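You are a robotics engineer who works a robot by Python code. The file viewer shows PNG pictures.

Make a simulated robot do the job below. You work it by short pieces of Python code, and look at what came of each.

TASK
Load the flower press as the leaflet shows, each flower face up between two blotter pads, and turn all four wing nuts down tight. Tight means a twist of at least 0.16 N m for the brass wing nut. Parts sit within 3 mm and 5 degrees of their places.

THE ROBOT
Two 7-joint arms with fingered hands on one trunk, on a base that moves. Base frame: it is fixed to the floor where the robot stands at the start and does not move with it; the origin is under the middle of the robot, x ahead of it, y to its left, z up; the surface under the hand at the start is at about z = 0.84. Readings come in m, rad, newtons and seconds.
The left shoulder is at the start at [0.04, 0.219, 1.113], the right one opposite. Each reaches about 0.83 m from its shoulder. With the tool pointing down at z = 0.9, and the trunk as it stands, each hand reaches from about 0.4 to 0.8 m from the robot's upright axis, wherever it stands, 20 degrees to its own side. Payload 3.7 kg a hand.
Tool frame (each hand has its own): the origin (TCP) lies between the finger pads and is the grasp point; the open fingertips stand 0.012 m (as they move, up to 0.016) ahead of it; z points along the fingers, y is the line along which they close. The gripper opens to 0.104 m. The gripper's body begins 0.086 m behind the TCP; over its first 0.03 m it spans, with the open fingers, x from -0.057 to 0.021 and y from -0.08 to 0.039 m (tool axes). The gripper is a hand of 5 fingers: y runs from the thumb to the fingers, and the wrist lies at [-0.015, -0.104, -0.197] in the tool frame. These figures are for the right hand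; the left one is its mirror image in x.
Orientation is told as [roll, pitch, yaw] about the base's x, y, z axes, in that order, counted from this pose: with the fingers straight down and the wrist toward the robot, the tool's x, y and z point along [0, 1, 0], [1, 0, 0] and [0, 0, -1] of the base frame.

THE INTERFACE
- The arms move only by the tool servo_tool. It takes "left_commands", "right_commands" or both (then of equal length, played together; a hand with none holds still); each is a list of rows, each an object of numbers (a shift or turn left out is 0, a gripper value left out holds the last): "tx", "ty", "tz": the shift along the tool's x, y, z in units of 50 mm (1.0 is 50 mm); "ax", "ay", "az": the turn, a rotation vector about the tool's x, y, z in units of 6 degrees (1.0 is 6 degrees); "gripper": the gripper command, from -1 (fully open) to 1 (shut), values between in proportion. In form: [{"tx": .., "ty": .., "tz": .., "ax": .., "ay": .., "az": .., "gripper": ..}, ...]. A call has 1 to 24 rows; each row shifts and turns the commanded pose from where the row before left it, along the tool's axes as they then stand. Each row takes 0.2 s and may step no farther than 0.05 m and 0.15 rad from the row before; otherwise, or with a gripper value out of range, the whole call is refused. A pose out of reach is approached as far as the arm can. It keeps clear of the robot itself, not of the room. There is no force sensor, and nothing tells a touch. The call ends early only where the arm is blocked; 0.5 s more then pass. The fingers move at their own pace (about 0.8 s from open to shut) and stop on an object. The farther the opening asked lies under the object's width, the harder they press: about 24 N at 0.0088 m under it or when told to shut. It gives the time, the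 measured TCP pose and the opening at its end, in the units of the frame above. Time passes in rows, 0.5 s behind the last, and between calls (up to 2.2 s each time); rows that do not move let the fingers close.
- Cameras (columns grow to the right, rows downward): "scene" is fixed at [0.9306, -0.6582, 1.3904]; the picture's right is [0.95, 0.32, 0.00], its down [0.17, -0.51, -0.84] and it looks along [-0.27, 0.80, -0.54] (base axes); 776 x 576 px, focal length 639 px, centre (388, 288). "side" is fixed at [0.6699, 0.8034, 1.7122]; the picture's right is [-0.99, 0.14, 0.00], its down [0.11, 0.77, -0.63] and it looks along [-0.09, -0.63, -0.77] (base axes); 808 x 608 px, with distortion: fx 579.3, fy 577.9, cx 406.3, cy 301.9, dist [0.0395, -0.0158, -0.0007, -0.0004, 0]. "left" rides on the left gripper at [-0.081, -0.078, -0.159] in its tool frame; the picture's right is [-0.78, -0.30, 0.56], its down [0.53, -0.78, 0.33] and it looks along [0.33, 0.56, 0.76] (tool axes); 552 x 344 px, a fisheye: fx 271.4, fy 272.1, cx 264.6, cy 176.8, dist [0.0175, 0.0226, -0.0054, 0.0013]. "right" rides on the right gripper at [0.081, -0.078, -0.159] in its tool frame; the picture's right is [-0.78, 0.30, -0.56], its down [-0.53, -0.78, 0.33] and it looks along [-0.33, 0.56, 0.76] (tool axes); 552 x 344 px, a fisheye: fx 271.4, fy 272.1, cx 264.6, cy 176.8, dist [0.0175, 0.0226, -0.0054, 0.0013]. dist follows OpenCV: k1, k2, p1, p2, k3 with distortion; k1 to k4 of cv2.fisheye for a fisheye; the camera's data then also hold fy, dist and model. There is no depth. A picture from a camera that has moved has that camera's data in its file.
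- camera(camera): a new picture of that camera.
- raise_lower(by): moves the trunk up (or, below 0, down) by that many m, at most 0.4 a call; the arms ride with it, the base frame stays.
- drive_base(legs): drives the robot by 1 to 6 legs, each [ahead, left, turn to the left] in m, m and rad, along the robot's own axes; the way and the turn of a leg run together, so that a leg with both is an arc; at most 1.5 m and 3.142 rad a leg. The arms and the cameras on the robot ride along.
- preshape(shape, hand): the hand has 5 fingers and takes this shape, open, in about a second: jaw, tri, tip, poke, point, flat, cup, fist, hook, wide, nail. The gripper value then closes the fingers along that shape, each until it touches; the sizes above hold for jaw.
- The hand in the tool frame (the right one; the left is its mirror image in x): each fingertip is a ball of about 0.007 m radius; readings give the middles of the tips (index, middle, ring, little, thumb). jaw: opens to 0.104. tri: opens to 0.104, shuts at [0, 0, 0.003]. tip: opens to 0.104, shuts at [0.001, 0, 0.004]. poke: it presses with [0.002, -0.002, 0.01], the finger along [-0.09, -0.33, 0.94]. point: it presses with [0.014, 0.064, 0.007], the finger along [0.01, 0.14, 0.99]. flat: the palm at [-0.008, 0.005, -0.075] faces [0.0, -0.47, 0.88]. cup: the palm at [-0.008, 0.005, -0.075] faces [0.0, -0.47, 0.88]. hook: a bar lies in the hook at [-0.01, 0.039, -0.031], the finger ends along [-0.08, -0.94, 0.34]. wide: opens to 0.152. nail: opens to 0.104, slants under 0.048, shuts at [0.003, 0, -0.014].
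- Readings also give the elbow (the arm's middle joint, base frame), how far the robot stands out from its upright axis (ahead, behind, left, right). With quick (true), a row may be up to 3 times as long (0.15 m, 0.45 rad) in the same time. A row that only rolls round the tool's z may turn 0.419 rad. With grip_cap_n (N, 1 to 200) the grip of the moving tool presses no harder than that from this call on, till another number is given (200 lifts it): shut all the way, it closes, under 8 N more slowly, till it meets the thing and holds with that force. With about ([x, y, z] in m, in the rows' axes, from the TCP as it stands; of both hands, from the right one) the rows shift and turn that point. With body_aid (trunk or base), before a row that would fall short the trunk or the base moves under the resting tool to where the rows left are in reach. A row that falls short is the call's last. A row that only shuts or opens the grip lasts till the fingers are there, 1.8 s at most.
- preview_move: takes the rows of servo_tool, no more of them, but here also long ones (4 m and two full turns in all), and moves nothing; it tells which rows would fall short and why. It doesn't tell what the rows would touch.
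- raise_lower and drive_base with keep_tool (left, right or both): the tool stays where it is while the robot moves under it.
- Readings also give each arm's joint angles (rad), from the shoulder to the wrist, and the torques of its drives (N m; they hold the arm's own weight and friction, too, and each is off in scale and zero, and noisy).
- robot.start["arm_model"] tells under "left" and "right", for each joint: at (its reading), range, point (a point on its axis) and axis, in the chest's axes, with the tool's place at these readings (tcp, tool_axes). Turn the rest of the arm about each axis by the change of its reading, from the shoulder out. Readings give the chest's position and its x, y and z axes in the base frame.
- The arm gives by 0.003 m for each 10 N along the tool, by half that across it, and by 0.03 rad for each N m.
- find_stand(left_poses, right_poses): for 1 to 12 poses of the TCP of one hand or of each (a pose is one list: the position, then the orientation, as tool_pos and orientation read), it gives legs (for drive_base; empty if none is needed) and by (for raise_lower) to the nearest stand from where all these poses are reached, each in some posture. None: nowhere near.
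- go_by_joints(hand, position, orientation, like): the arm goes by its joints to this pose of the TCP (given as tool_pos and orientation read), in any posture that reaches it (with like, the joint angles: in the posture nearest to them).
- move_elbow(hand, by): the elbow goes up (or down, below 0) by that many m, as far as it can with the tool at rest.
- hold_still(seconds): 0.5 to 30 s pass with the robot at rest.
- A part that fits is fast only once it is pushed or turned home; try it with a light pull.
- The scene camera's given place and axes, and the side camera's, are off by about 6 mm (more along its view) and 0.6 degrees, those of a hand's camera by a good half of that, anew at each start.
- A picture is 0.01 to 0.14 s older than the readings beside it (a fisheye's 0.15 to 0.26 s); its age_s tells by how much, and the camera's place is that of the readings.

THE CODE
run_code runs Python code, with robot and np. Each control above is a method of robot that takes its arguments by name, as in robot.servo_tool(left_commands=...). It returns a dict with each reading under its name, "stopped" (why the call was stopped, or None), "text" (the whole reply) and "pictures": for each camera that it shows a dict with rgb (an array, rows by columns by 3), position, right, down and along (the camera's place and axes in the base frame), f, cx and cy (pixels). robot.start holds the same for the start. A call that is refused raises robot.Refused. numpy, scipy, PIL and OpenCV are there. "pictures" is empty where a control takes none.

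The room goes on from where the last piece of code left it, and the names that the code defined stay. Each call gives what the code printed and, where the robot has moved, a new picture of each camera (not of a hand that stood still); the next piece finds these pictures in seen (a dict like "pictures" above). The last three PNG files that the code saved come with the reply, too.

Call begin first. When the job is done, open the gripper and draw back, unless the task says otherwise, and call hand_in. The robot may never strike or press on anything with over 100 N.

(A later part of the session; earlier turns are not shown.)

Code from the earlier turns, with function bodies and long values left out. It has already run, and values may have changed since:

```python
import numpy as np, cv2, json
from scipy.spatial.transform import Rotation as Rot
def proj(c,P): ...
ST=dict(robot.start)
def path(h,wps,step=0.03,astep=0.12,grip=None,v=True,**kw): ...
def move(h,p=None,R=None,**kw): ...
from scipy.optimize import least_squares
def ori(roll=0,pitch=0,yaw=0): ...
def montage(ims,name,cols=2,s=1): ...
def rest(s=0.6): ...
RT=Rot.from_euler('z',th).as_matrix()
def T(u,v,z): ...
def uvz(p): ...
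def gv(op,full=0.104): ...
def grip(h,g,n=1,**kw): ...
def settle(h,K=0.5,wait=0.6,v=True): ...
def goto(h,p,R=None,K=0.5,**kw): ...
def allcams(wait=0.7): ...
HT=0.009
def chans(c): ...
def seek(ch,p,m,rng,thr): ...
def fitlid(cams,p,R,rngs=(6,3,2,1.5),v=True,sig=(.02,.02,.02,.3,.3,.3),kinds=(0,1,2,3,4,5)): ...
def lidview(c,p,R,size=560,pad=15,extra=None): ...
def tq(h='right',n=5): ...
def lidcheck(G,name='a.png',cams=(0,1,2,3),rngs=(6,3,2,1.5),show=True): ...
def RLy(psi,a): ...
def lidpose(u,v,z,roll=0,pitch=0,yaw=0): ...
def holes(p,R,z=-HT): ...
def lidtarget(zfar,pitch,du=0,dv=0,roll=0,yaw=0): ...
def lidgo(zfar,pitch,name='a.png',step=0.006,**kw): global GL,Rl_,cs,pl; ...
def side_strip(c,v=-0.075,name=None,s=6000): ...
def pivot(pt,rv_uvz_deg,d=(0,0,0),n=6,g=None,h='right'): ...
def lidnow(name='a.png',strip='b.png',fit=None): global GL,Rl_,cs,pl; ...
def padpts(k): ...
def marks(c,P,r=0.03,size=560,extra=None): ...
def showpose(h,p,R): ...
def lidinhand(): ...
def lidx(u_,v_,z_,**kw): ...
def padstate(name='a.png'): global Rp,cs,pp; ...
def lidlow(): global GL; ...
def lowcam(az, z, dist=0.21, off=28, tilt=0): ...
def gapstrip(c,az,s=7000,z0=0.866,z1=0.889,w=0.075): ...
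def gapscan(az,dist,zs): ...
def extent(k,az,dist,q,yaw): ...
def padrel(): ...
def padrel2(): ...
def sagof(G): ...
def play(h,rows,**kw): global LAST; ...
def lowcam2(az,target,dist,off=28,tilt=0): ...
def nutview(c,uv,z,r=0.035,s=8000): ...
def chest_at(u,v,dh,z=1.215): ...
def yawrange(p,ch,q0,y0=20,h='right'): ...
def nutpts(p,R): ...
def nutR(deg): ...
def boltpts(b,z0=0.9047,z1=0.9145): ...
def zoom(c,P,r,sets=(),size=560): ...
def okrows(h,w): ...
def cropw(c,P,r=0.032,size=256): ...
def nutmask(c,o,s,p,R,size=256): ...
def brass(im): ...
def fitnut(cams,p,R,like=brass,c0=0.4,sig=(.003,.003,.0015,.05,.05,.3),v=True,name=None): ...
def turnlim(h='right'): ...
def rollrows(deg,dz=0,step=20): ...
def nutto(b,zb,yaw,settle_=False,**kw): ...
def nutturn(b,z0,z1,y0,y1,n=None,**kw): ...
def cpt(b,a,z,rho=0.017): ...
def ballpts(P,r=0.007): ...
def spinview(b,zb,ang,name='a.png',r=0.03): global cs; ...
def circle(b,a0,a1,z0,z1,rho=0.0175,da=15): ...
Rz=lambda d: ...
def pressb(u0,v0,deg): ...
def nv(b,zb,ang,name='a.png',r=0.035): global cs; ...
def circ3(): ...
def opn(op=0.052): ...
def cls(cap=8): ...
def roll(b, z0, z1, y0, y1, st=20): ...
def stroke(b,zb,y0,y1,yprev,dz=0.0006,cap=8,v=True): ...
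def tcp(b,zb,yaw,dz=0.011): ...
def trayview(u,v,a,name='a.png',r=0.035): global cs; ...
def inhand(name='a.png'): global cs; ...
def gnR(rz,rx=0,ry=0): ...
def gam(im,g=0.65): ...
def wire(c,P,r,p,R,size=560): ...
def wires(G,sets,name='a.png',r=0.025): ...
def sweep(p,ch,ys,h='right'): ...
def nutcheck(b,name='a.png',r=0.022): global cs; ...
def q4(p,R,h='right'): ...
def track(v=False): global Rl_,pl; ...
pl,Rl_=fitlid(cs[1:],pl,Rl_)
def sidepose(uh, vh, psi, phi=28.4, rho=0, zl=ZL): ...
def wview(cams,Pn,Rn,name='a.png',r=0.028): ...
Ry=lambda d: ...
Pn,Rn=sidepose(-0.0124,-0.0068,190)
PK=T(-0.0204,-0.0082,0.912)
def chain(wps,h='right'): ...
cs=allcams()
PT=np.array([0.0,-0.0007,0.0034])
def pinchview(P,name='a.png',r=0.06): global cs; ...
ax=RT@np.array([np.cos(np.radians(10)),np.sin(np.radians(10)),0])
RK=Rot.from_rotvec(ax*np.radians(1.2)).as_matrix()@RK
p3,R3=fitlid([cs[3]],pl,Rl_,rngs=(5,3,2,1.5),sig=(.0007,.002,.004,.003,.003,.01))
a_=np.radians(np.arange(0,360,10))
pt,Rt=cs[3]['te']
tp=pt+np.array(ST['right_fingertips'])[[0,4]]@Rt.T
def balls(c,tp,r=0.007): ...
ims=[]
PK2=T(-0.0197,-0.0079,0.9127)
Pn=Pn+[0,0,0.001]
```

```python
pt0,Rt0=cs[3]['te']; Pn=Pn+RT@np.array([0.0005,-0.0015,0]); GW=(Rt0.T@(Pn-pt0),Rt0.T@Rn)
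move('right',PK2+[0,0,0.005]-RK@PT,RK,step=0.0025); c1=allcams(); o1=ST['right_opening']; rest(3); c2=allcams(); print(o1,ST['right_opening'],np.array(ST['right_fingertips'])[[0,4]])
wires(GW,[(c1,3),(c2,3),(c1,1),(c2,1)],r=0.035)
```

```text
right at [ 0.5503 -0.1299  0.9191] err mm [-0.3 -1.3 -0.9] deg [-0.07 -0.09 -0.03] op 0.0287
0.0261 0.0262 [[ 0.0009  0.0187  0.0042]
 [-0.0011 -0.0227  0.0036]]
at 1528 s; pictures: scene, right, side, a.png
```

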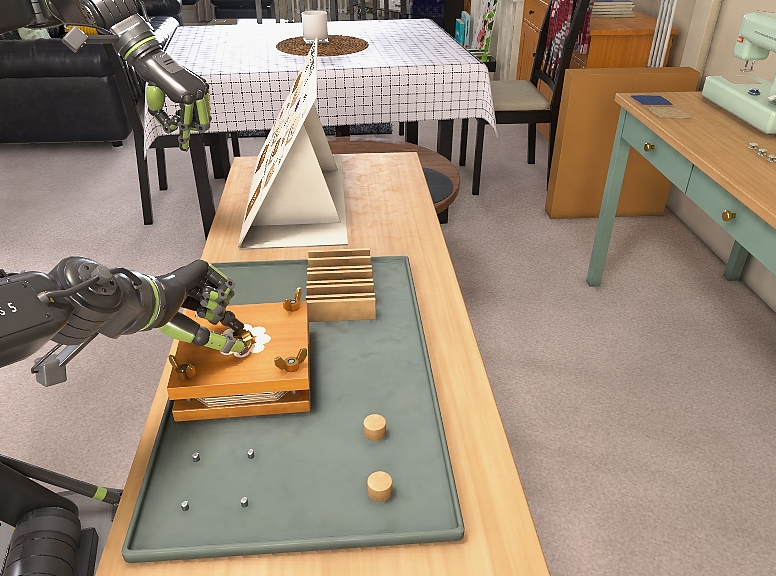

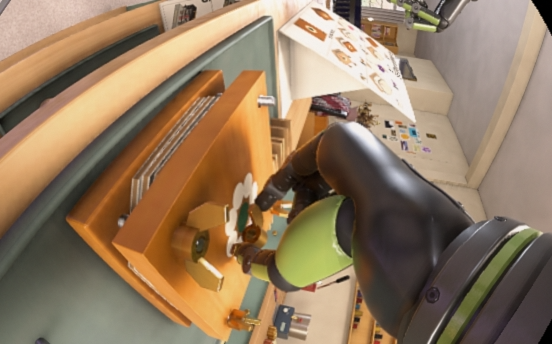

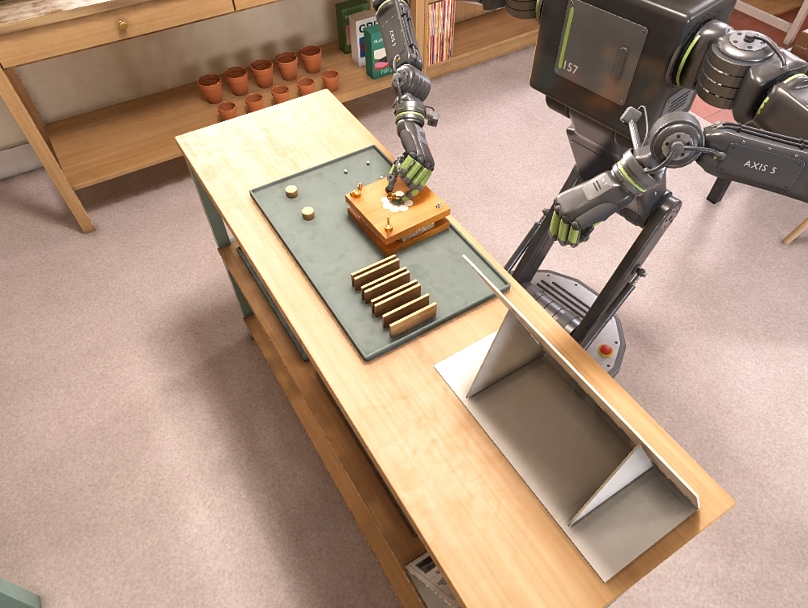

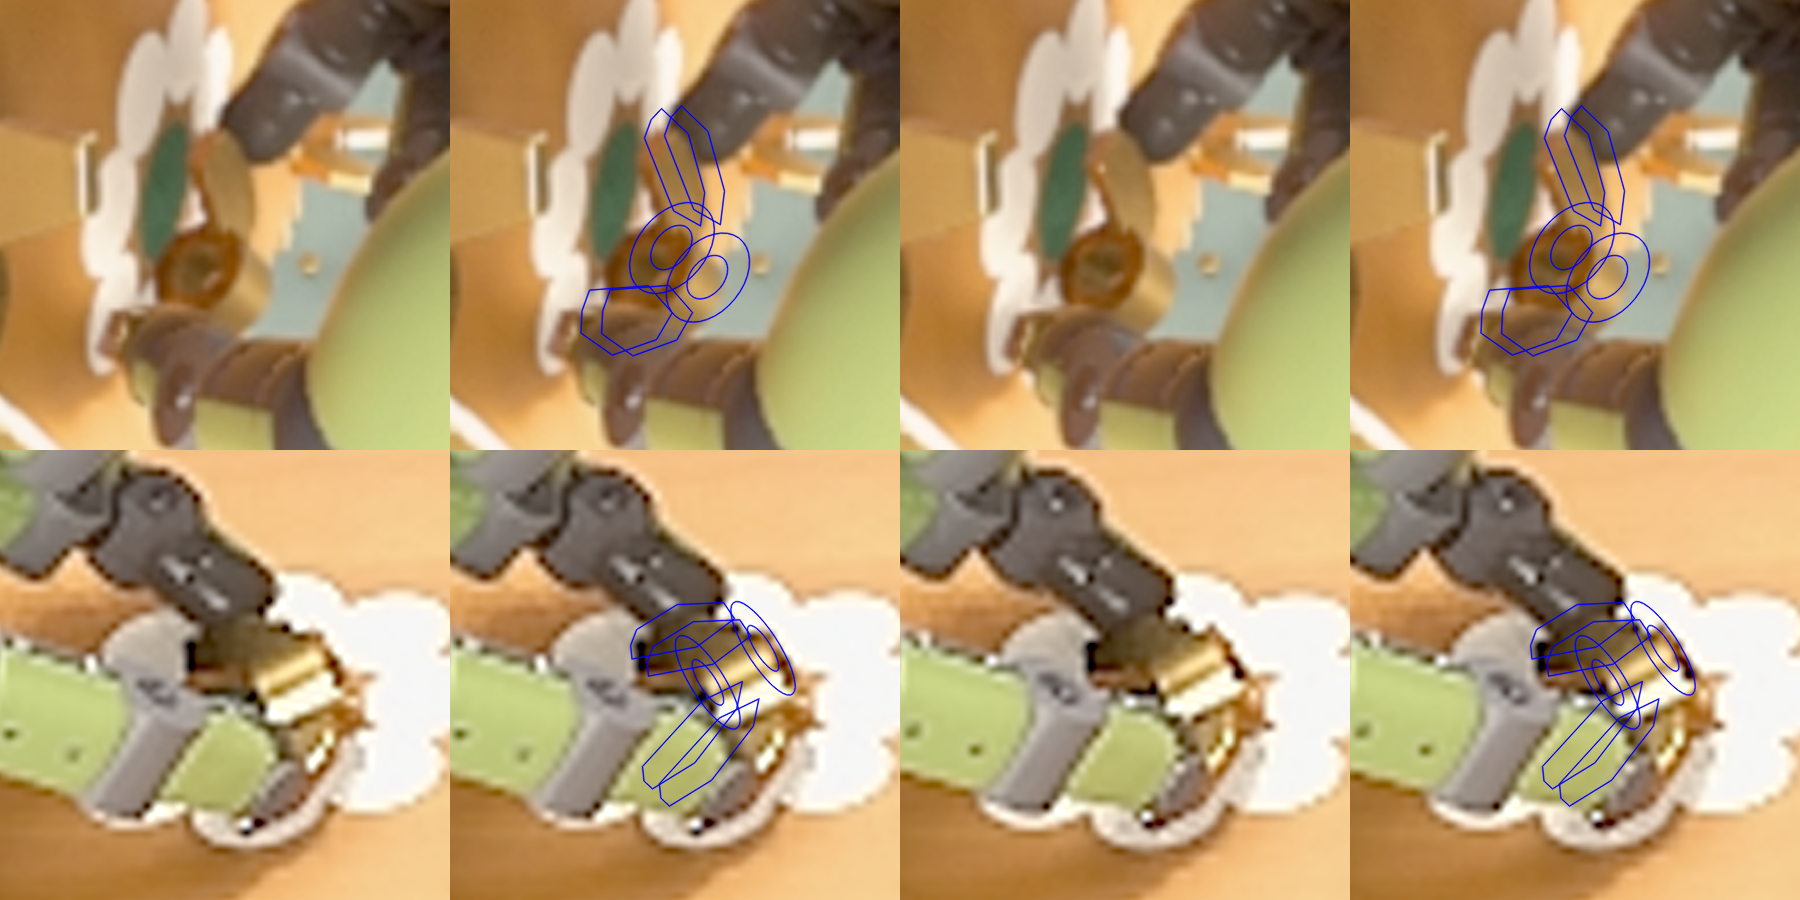

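```python
play('right',[{'gripper':gv(x)} for x in(0.03,0.035,0.04,0.047)])
move('right',PK2+[0,0,0.04]-RK@PT,RK,step=0.012)
path('right',[(PK+[0,0,0.06],ori(0,0,90)),(T(0.02,-0.05,0.965),ori(0,0,10))],step=0.02); settle('right'); V1=allcams()
move('right',T(0.075,0.02,0.965),ori(0,0,50),step=0.02); settle('right'); V2=allcams()
ZL=0.9053
Pn,Rn=sidepose(-0.0105,-0.011,190,31,zl=ZL)
wview([V1[3],V2[3],V2[1],V1[2]],Pn,Rn)
```

```text
right at [ 0.5506 -0.1296  0.9538] err mm [ 0.  -1.  -1.2] deg [ 0.15 -0.02  0.03] op 0.0463
right at [ 0.6059 -0.1504  0.9648] err mm [-0.3  0.1 -0.2] deg [0.22 0.29 0.07] op 0.046
right est [ 19.6 -49.5 964.9] err uvz [-0.4  0.5 -0.1] [0.12 0.11 0.19]
right at [ 0.6294 -0.0658  0.964 ] err mm [ 0.7 -1.4 -1. ] deg [0.13 0.02 0.01] op 0.046
right est [ 75.7  18.9 963.6] err uvz [ 0.7 -1.1 -1.4] [ 0.11 -0.06 -0.05]
at 1539 s; pictures: scene, right, side, a.png
```

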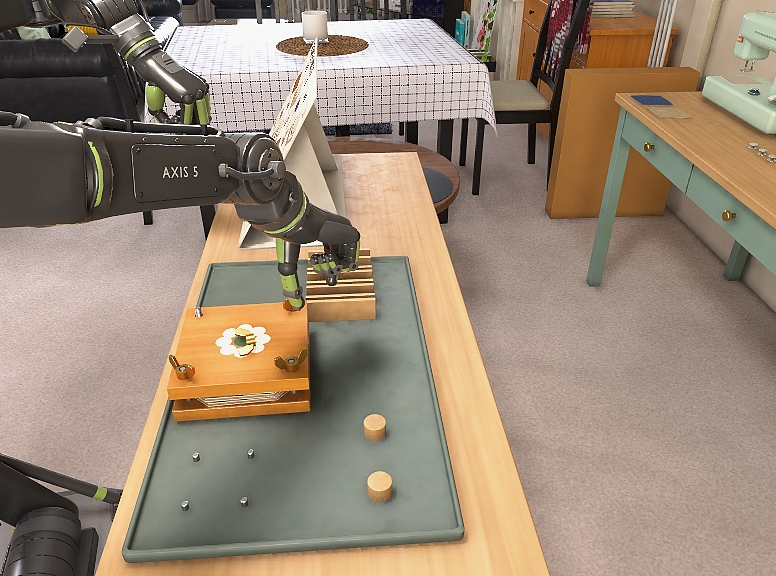

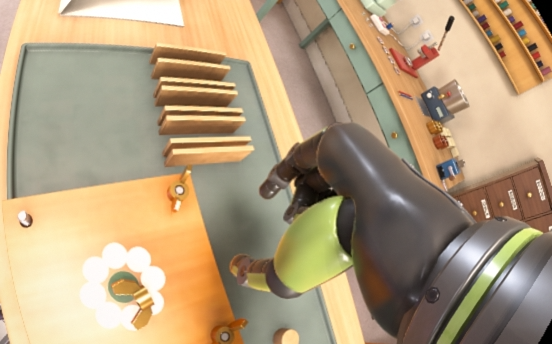

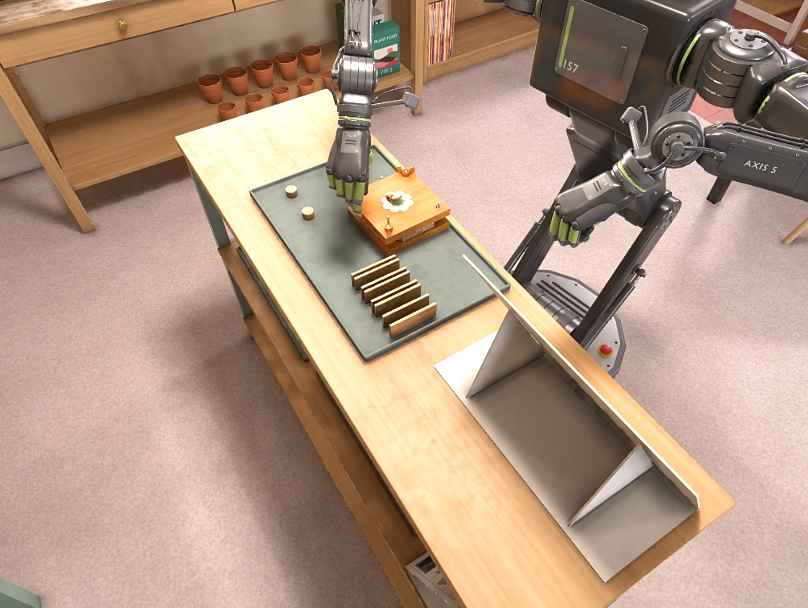

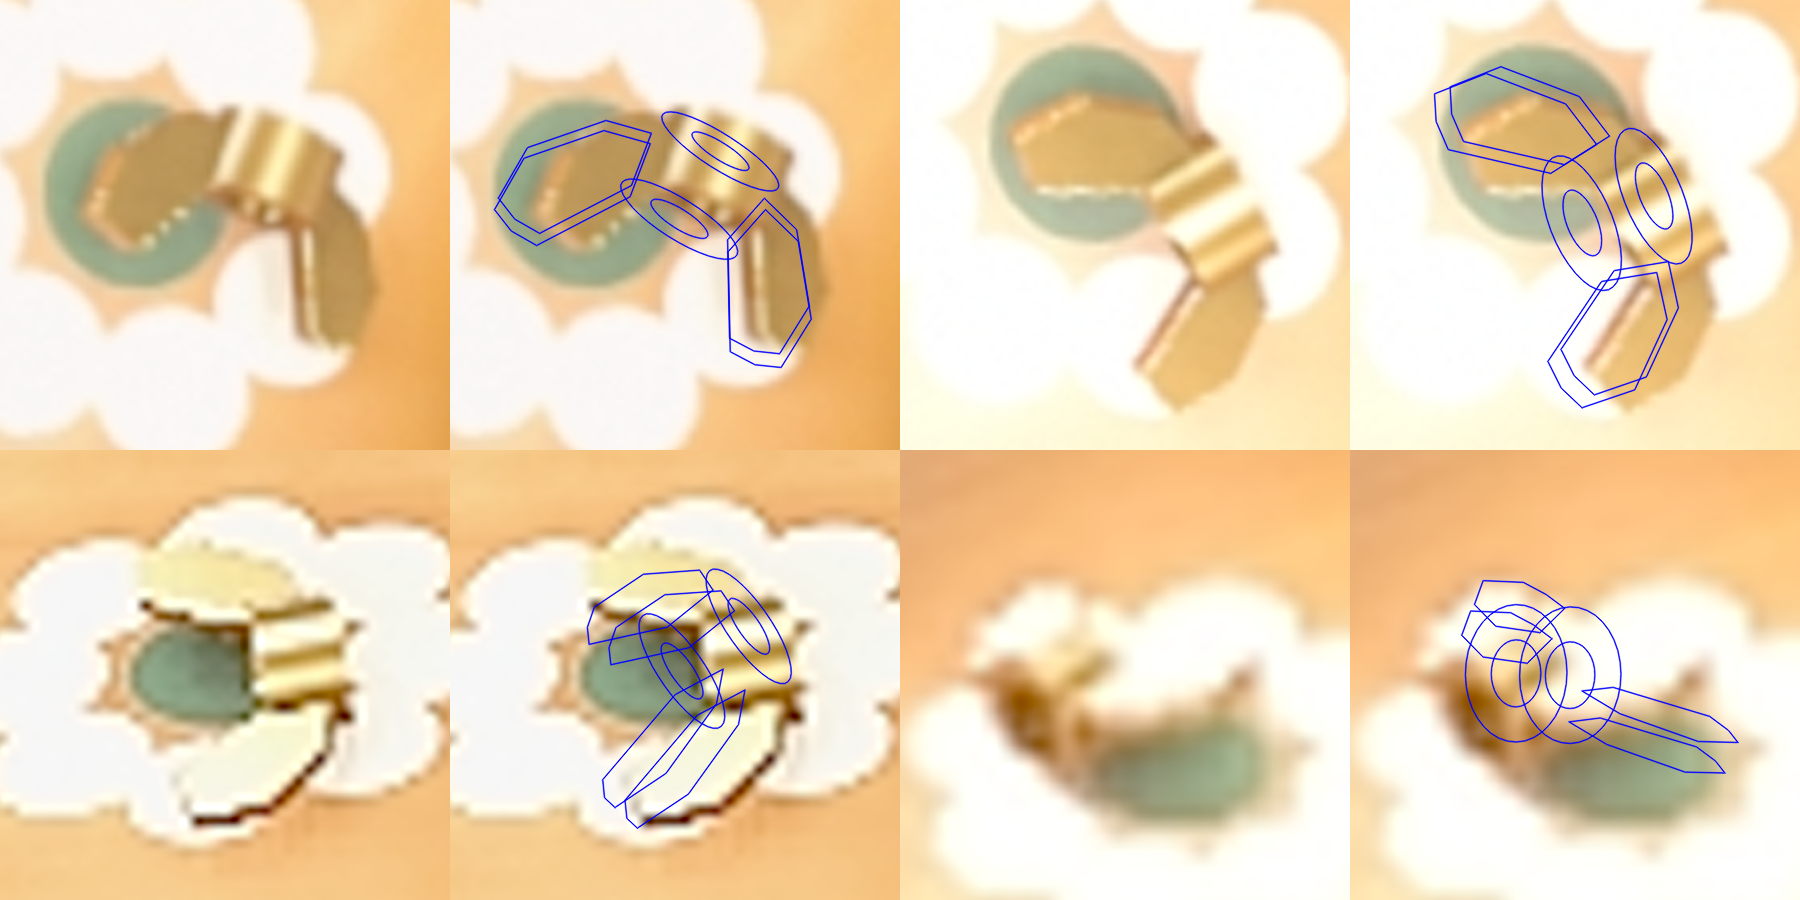

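```python
Pc=Pn+Rn@[0,0,0.011]
def unz(c,xy,P,r=0.028,size=450):
    m=proj(c,P)[0]; hw=r/np.linalg.norm(np.array(P)-c['position'])*c['f']; return np.array(xy)/(size/(2*hw))+m-hw
# features on the wings' upper face: inner tip, outer tip, outer corner, lower corner (left wing, right wing)
obs={'Lin':[(V1[3],(140,243)),(V2[3],(1032-900,188)),(V2[1],(140,598-450))],
     'Lout':[(V1[3],(103,218)),(V2[3],(1017-900,138))],
     'Lcor':[(V1[3],(118,152)),(V2[3],(1092-900,101)),(V2[1],(205,545-450))],
     'Rin':[(V1[3],(313,338)),(V2[3],(1140-900,371)),(V2[1],(175,780-450))],
     'Rout':[(V1[3],(358,346)),(V2[3],(1176-900,412)),(V2[1],(195,818-450))],
     'Rcor':[(V1[3],(379,290)),(V2[3],(1236-900,377)),(V2[1],(268,808-450))]}
X={}
for k,o in obs.items():
    s=least_squares(lambda x:np.concatenate([proj(c,x)[0]-unz(c,xy,Pc) for c,xy in o]),Pc,x_scale=0.001); X[k]=s.x; print(k,(uvz(s.x)*1e3).round(1),np.abs(s.fun).max().round(2))
ims=[]
for rho in(0,18,-18):
    P_,R_=sidepose(-0.0075,-0.0130,189,0,rho,zl=ZL)
    ims+=[wire(c,Pc,0.028,P_,R_,450) for c in(V1[3],V2[3],V2[1],V1[2])]
montage(ims,'a.png',cols=4)
```

```text
Lin [-25.4  -4.7 918.6] 0.27
Lout [-25.5   0.7 916.4] 0.18
Lcor [-17.6   3.5 919.4] 2.04
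Rin [-19.1 -29.1 909.8] 0.68
Rout [-16.2 -34.9 908.6] 0.68
Rcor [ -8.2 -33.1 908. ] 0.85
at 1539 s; pictures: a.png
```

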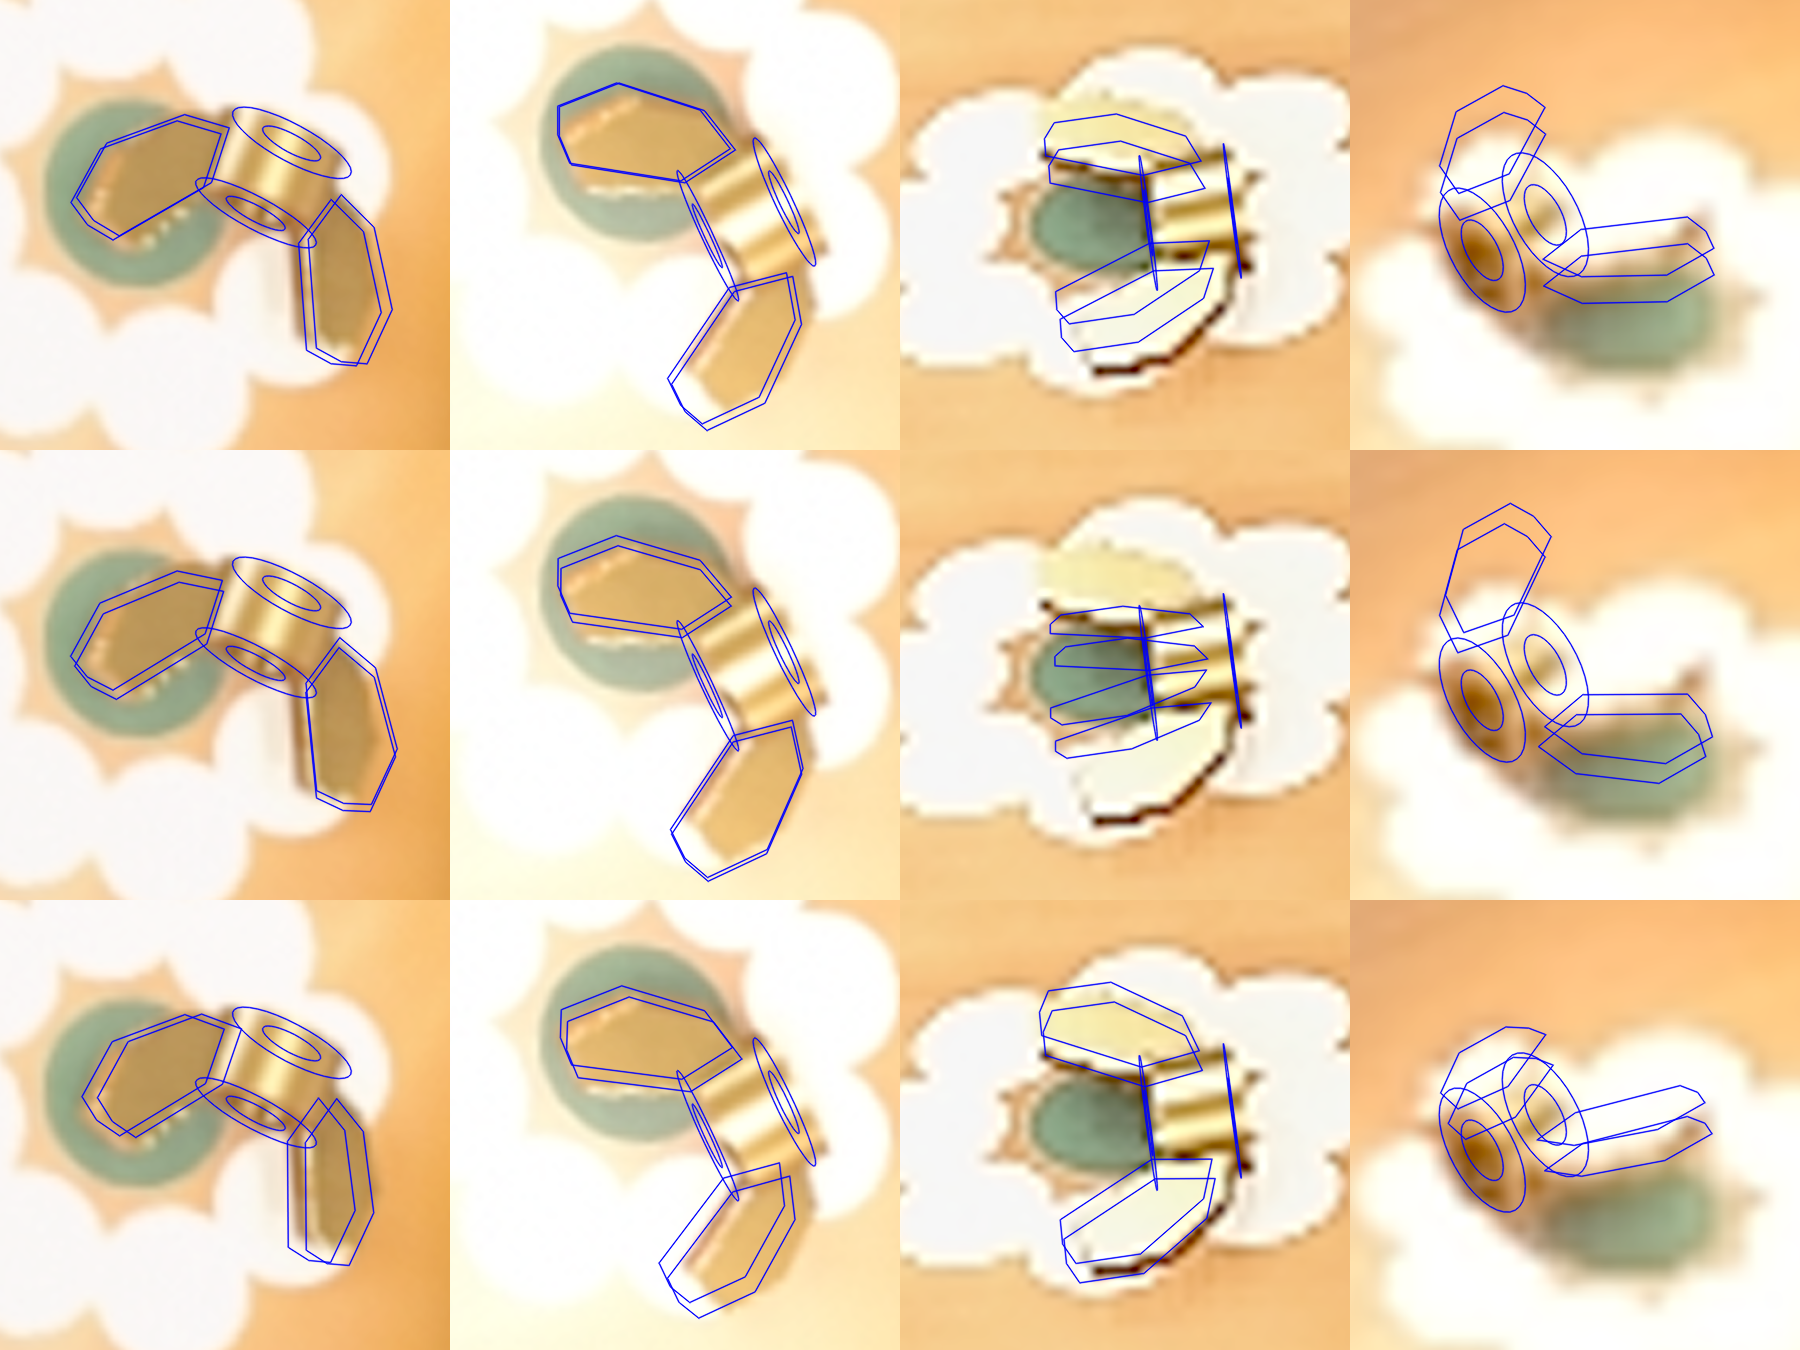

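```python
HC=np.array([-0.0068,-0.0135]); Pn,Rn=sidepose(*HC,194,0,-19,zl=ZL)
wview([V1[3],V2[3],V2[1],V1[2]],Pn,Rn,'b.png')
PA=T(*HC,ZL+0.0083); RA=ori(0,0,14)@Ry(10)
grip('right',gv(0.024))
move('right',PA+[0,0,0.045]-RA@PT,RA,step=0.02); settle('right',0.6); goto('right',PA+[0,0,0.018]-RA@PT,RA,step=0.01); goto('right',PA+[0,0,0.002]-RA@PT,RA,step=0.005); pinchview(PA,r=0.04)
```

```text
opening 0.0228 [-0.0008  0.018   0.0039 -0.0085 -0.0038 -0.0471 -0.0251 -0.0069 -0.0551 -0.0356 -0.0078 -0.0617 -0.0008 -0.0198  0.0033]
right at [ 0.5676 -0.1289  0.9646] err mm [-0.4 -1.1  2.7] deg [-0.05  0.11 -0.15] op 0.0234
right est [ -7.3 -13.8 965.2] err uvz [-1.3  0.1  3.2] [-0.13  0.1  -0.11]
right est [ -5.7 -14.5 934.1] err uvz [ 0.3 -0.6 -0.8] [-0.09  0.1  -0.08]
right est [ -5.9 -13.  918.2] err uvz [ 0.1  0.9 -0.8] [-0.19  0.06 -0.11]
tips [[12.3, -8.4, 913.7], [-25.0, -18.0, 914.9]] mid err [0.4 0.3 0.7] op 0.0234
at 1549 s; pictures: scene, right, side, b.png, a.png
```

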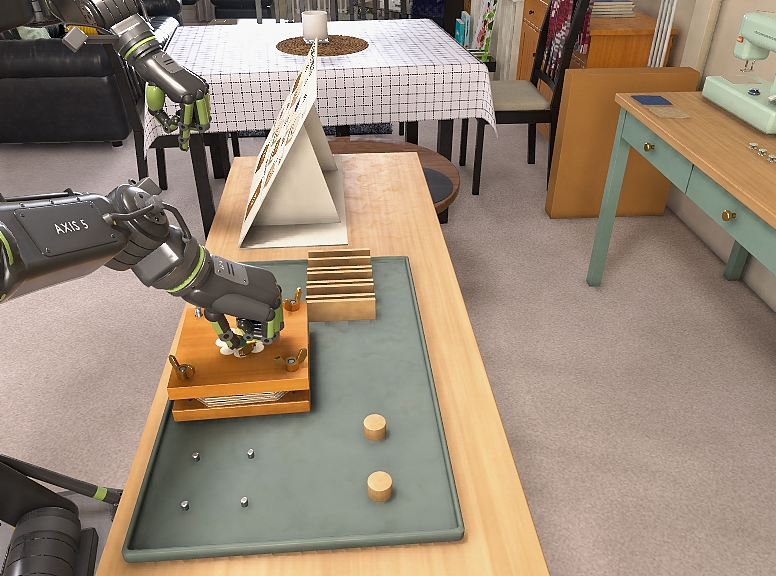

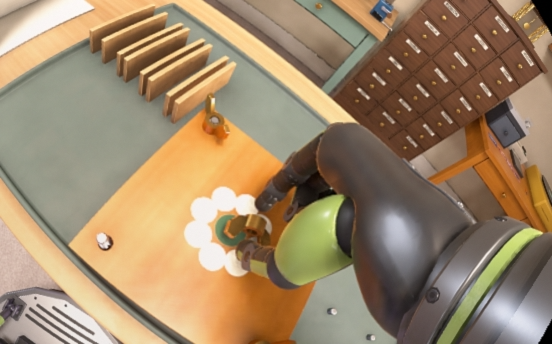

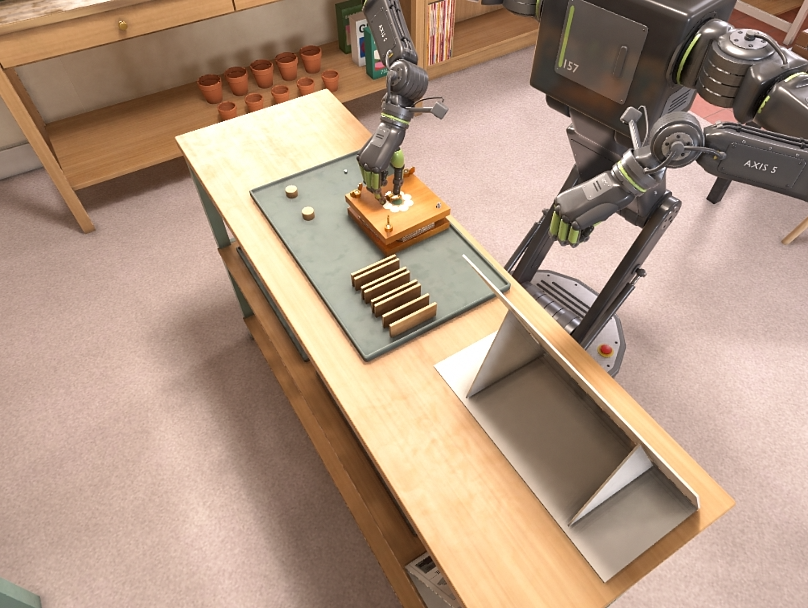

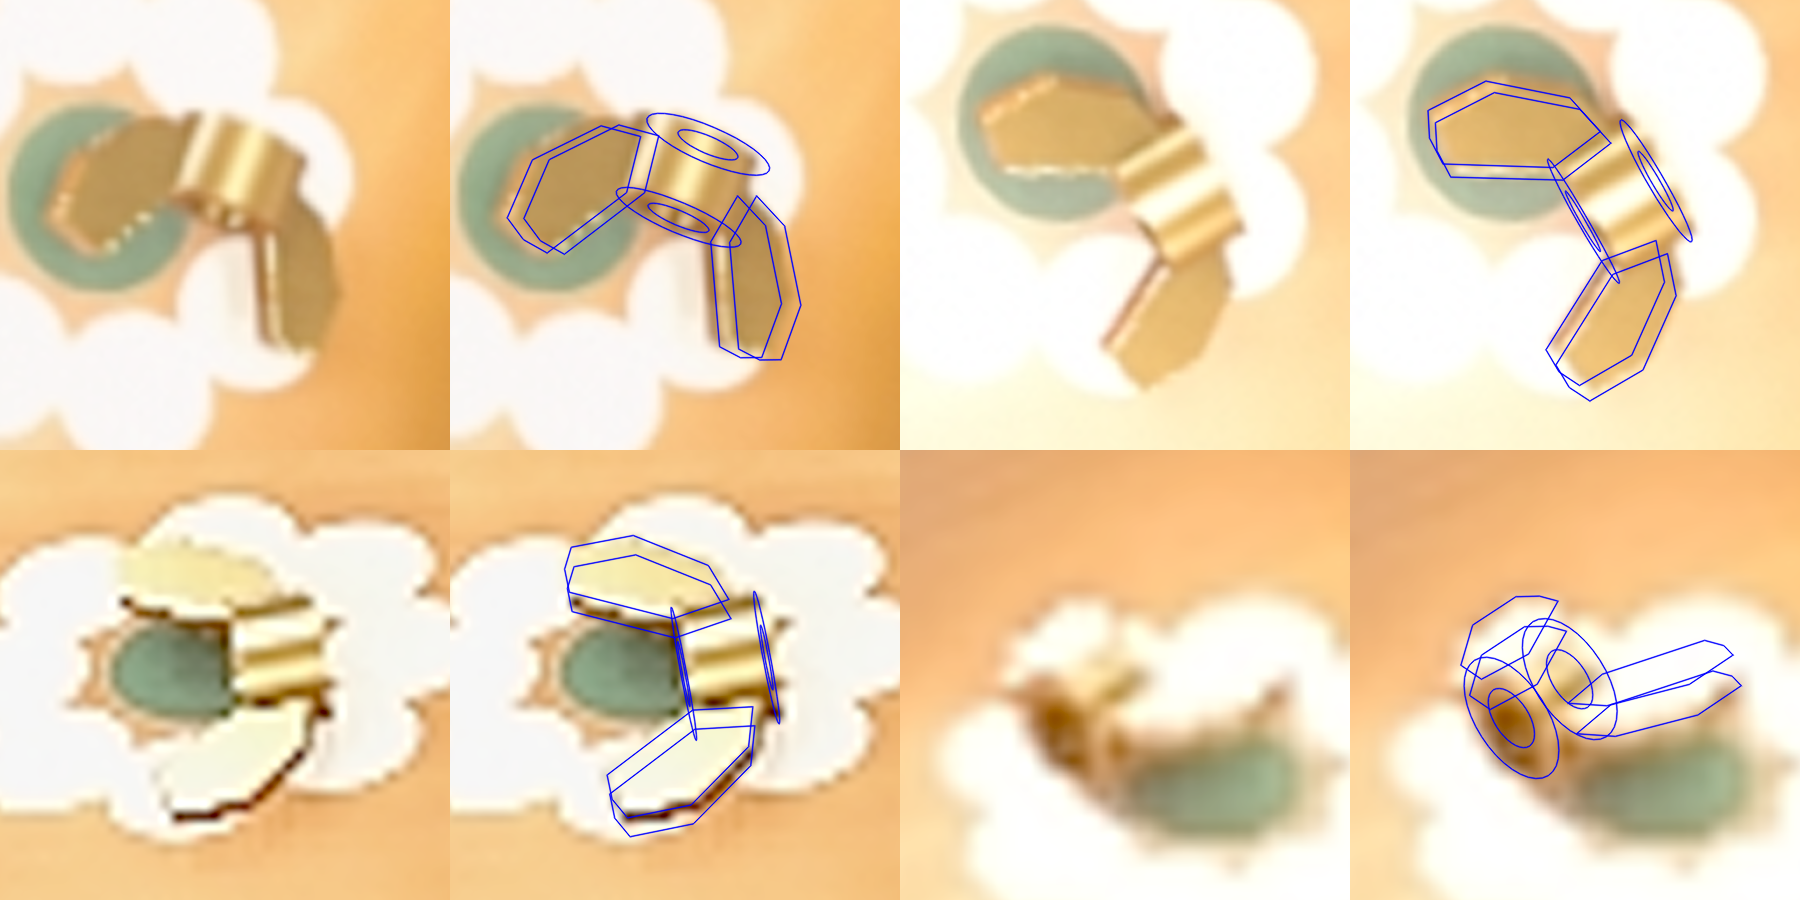

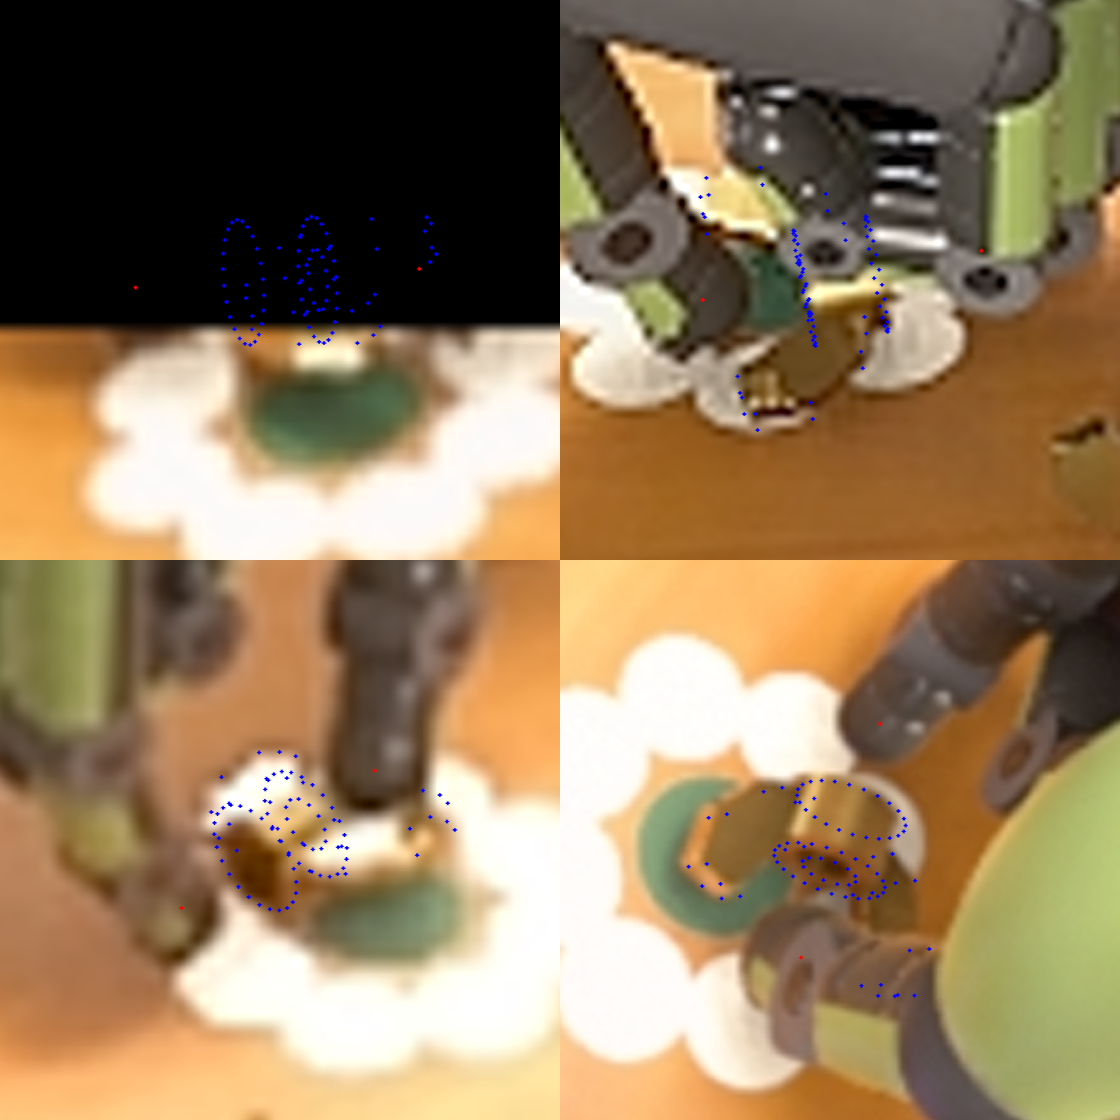

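```python
RA=ori(0,-1.3,14)@Ry(10)
move('right',PA+[0,0,0.0005]-RA@PT,RA,step=0.001); settle('right',0)
cls(4); rest(1.0); print(ST['right_opening'],np.array(ST['right_fingertips'])[[0,4]]); pinchview(PA,r=0.04)
```

```text
right at [ 0.5677 -0.1278  0.9179] err mm [-0.2  0.   0.4] deg [-0.04  0.09 -0.14] op 0.0234
right est [ -6.  -13.9 917.1] err uvz [ 0.1  0.  -0.3] [-0.03  0.18 -0.12]
0.0031 [[ 0.0014  0.0056  0.0035]
 [-0.0005 -0.0119  0.0031]]
tips [[-0.9, -10.6, 913.8], [-17.5, -16.7, 913.5]] mid err [-2.4 -0.2  0.1] op 0.0032
at 1554 s; pictures: scene, right, side, a.png
```

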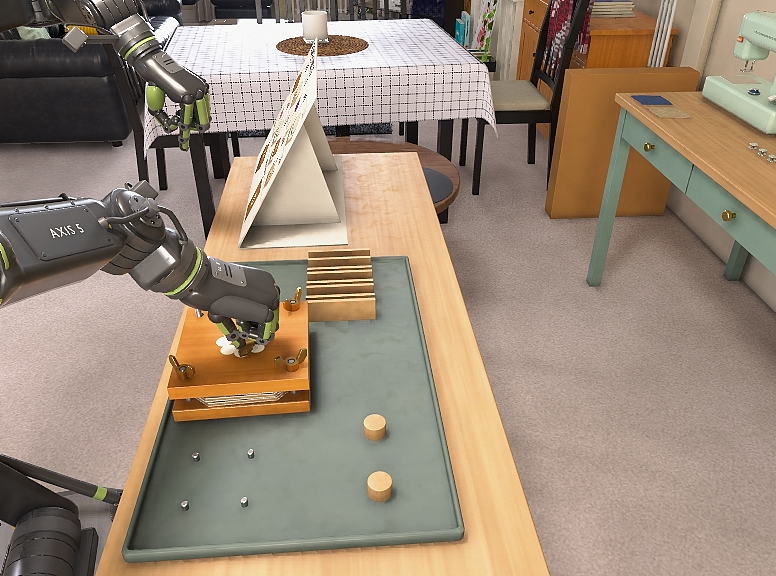

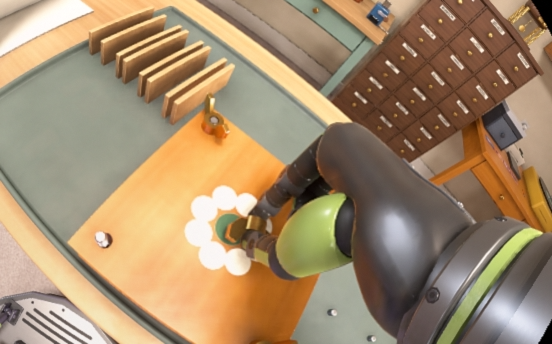

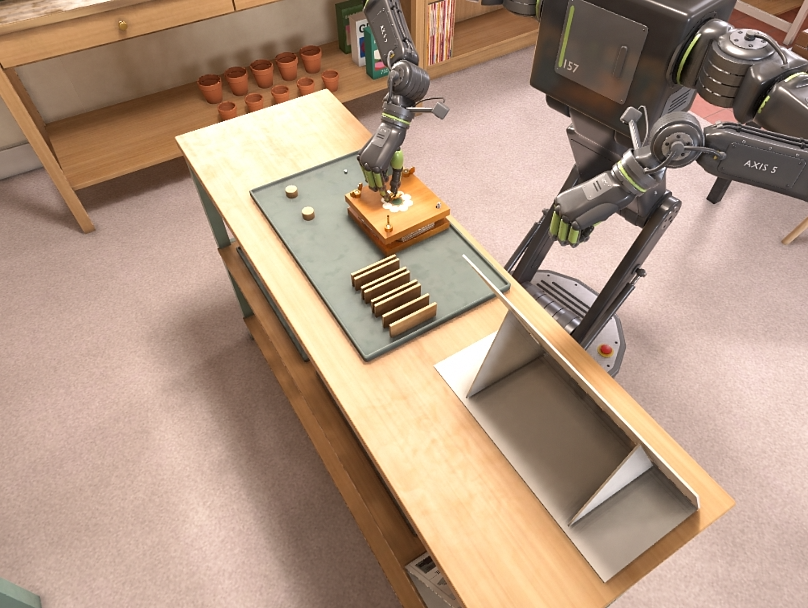

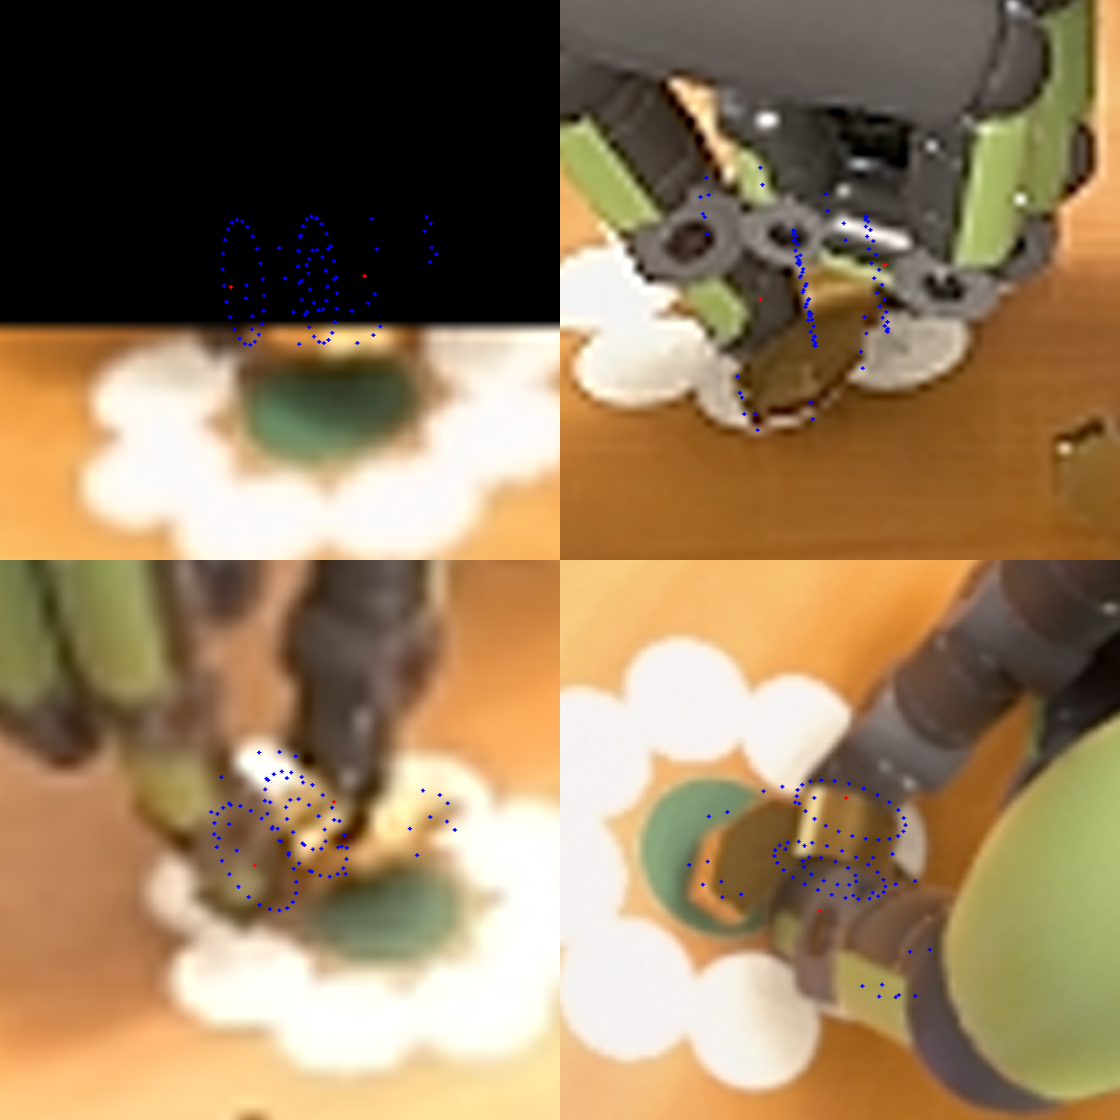

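```python
RA2=ori(0,-1.3,14)@Ry(-10)
w=[(PA+[0,0,0.0004]-(ori(0,-1.3,14)@Ry(t))@PT,ori(0,-1.3,14)@Ry(t)) for t in(6,2,-2,-6,-10)]
path('right',w); settle('right',0)
c0=allcams(0)
play('right',[{'gripper':gv(x)} for x in(0.008,0.014,0.024)]); rest(1.5); c1=allcams(0)
move('right',PA+[0,0,0.04]-RA2@PT,RA2,step=0.01); move('right',T(0.02,-0.05,0.965),ori(0,0,10),step=0.02); settle('right'); V1=allcams()
Pn,Rn=sidepose(-0.0085,-0.0135,199,0,0,zl=ZL)
wview([c0[3],c0[1],c1[3],c1[1],V1[3],V1[1]],Pn,Rn)
```

```text
right at [ 0.5678 -0.1257  0.9169] err mm [ 0.6  1.2 -0.5] deg [ 0.21 -0.22  0.03] op 0.0038
right est [ -5.6 -11.7 917. ] err uvz [ 0.8  1.1 -0.3] [ 0.12 -0.14  0.04]
right at [ 0.5667 -0.1271  0.9568] err mm [-0.5 -0.2 -0.2] deg [ 0.35 -0.12  0.03] op 0.0223
right at [ 0.6074 -0.1507  0.9652] err mm [ 1.2 -0.2  0.2] deg [0.19 0.13 0.07] op 0.0223
right est [ 20.1 -50.9 965.2] err uvz [ 0.1 -0.9  0.2] [ 0.04 -0.01 -0.04]
at 1563 s; pictures: scene, right, side, a.png
```

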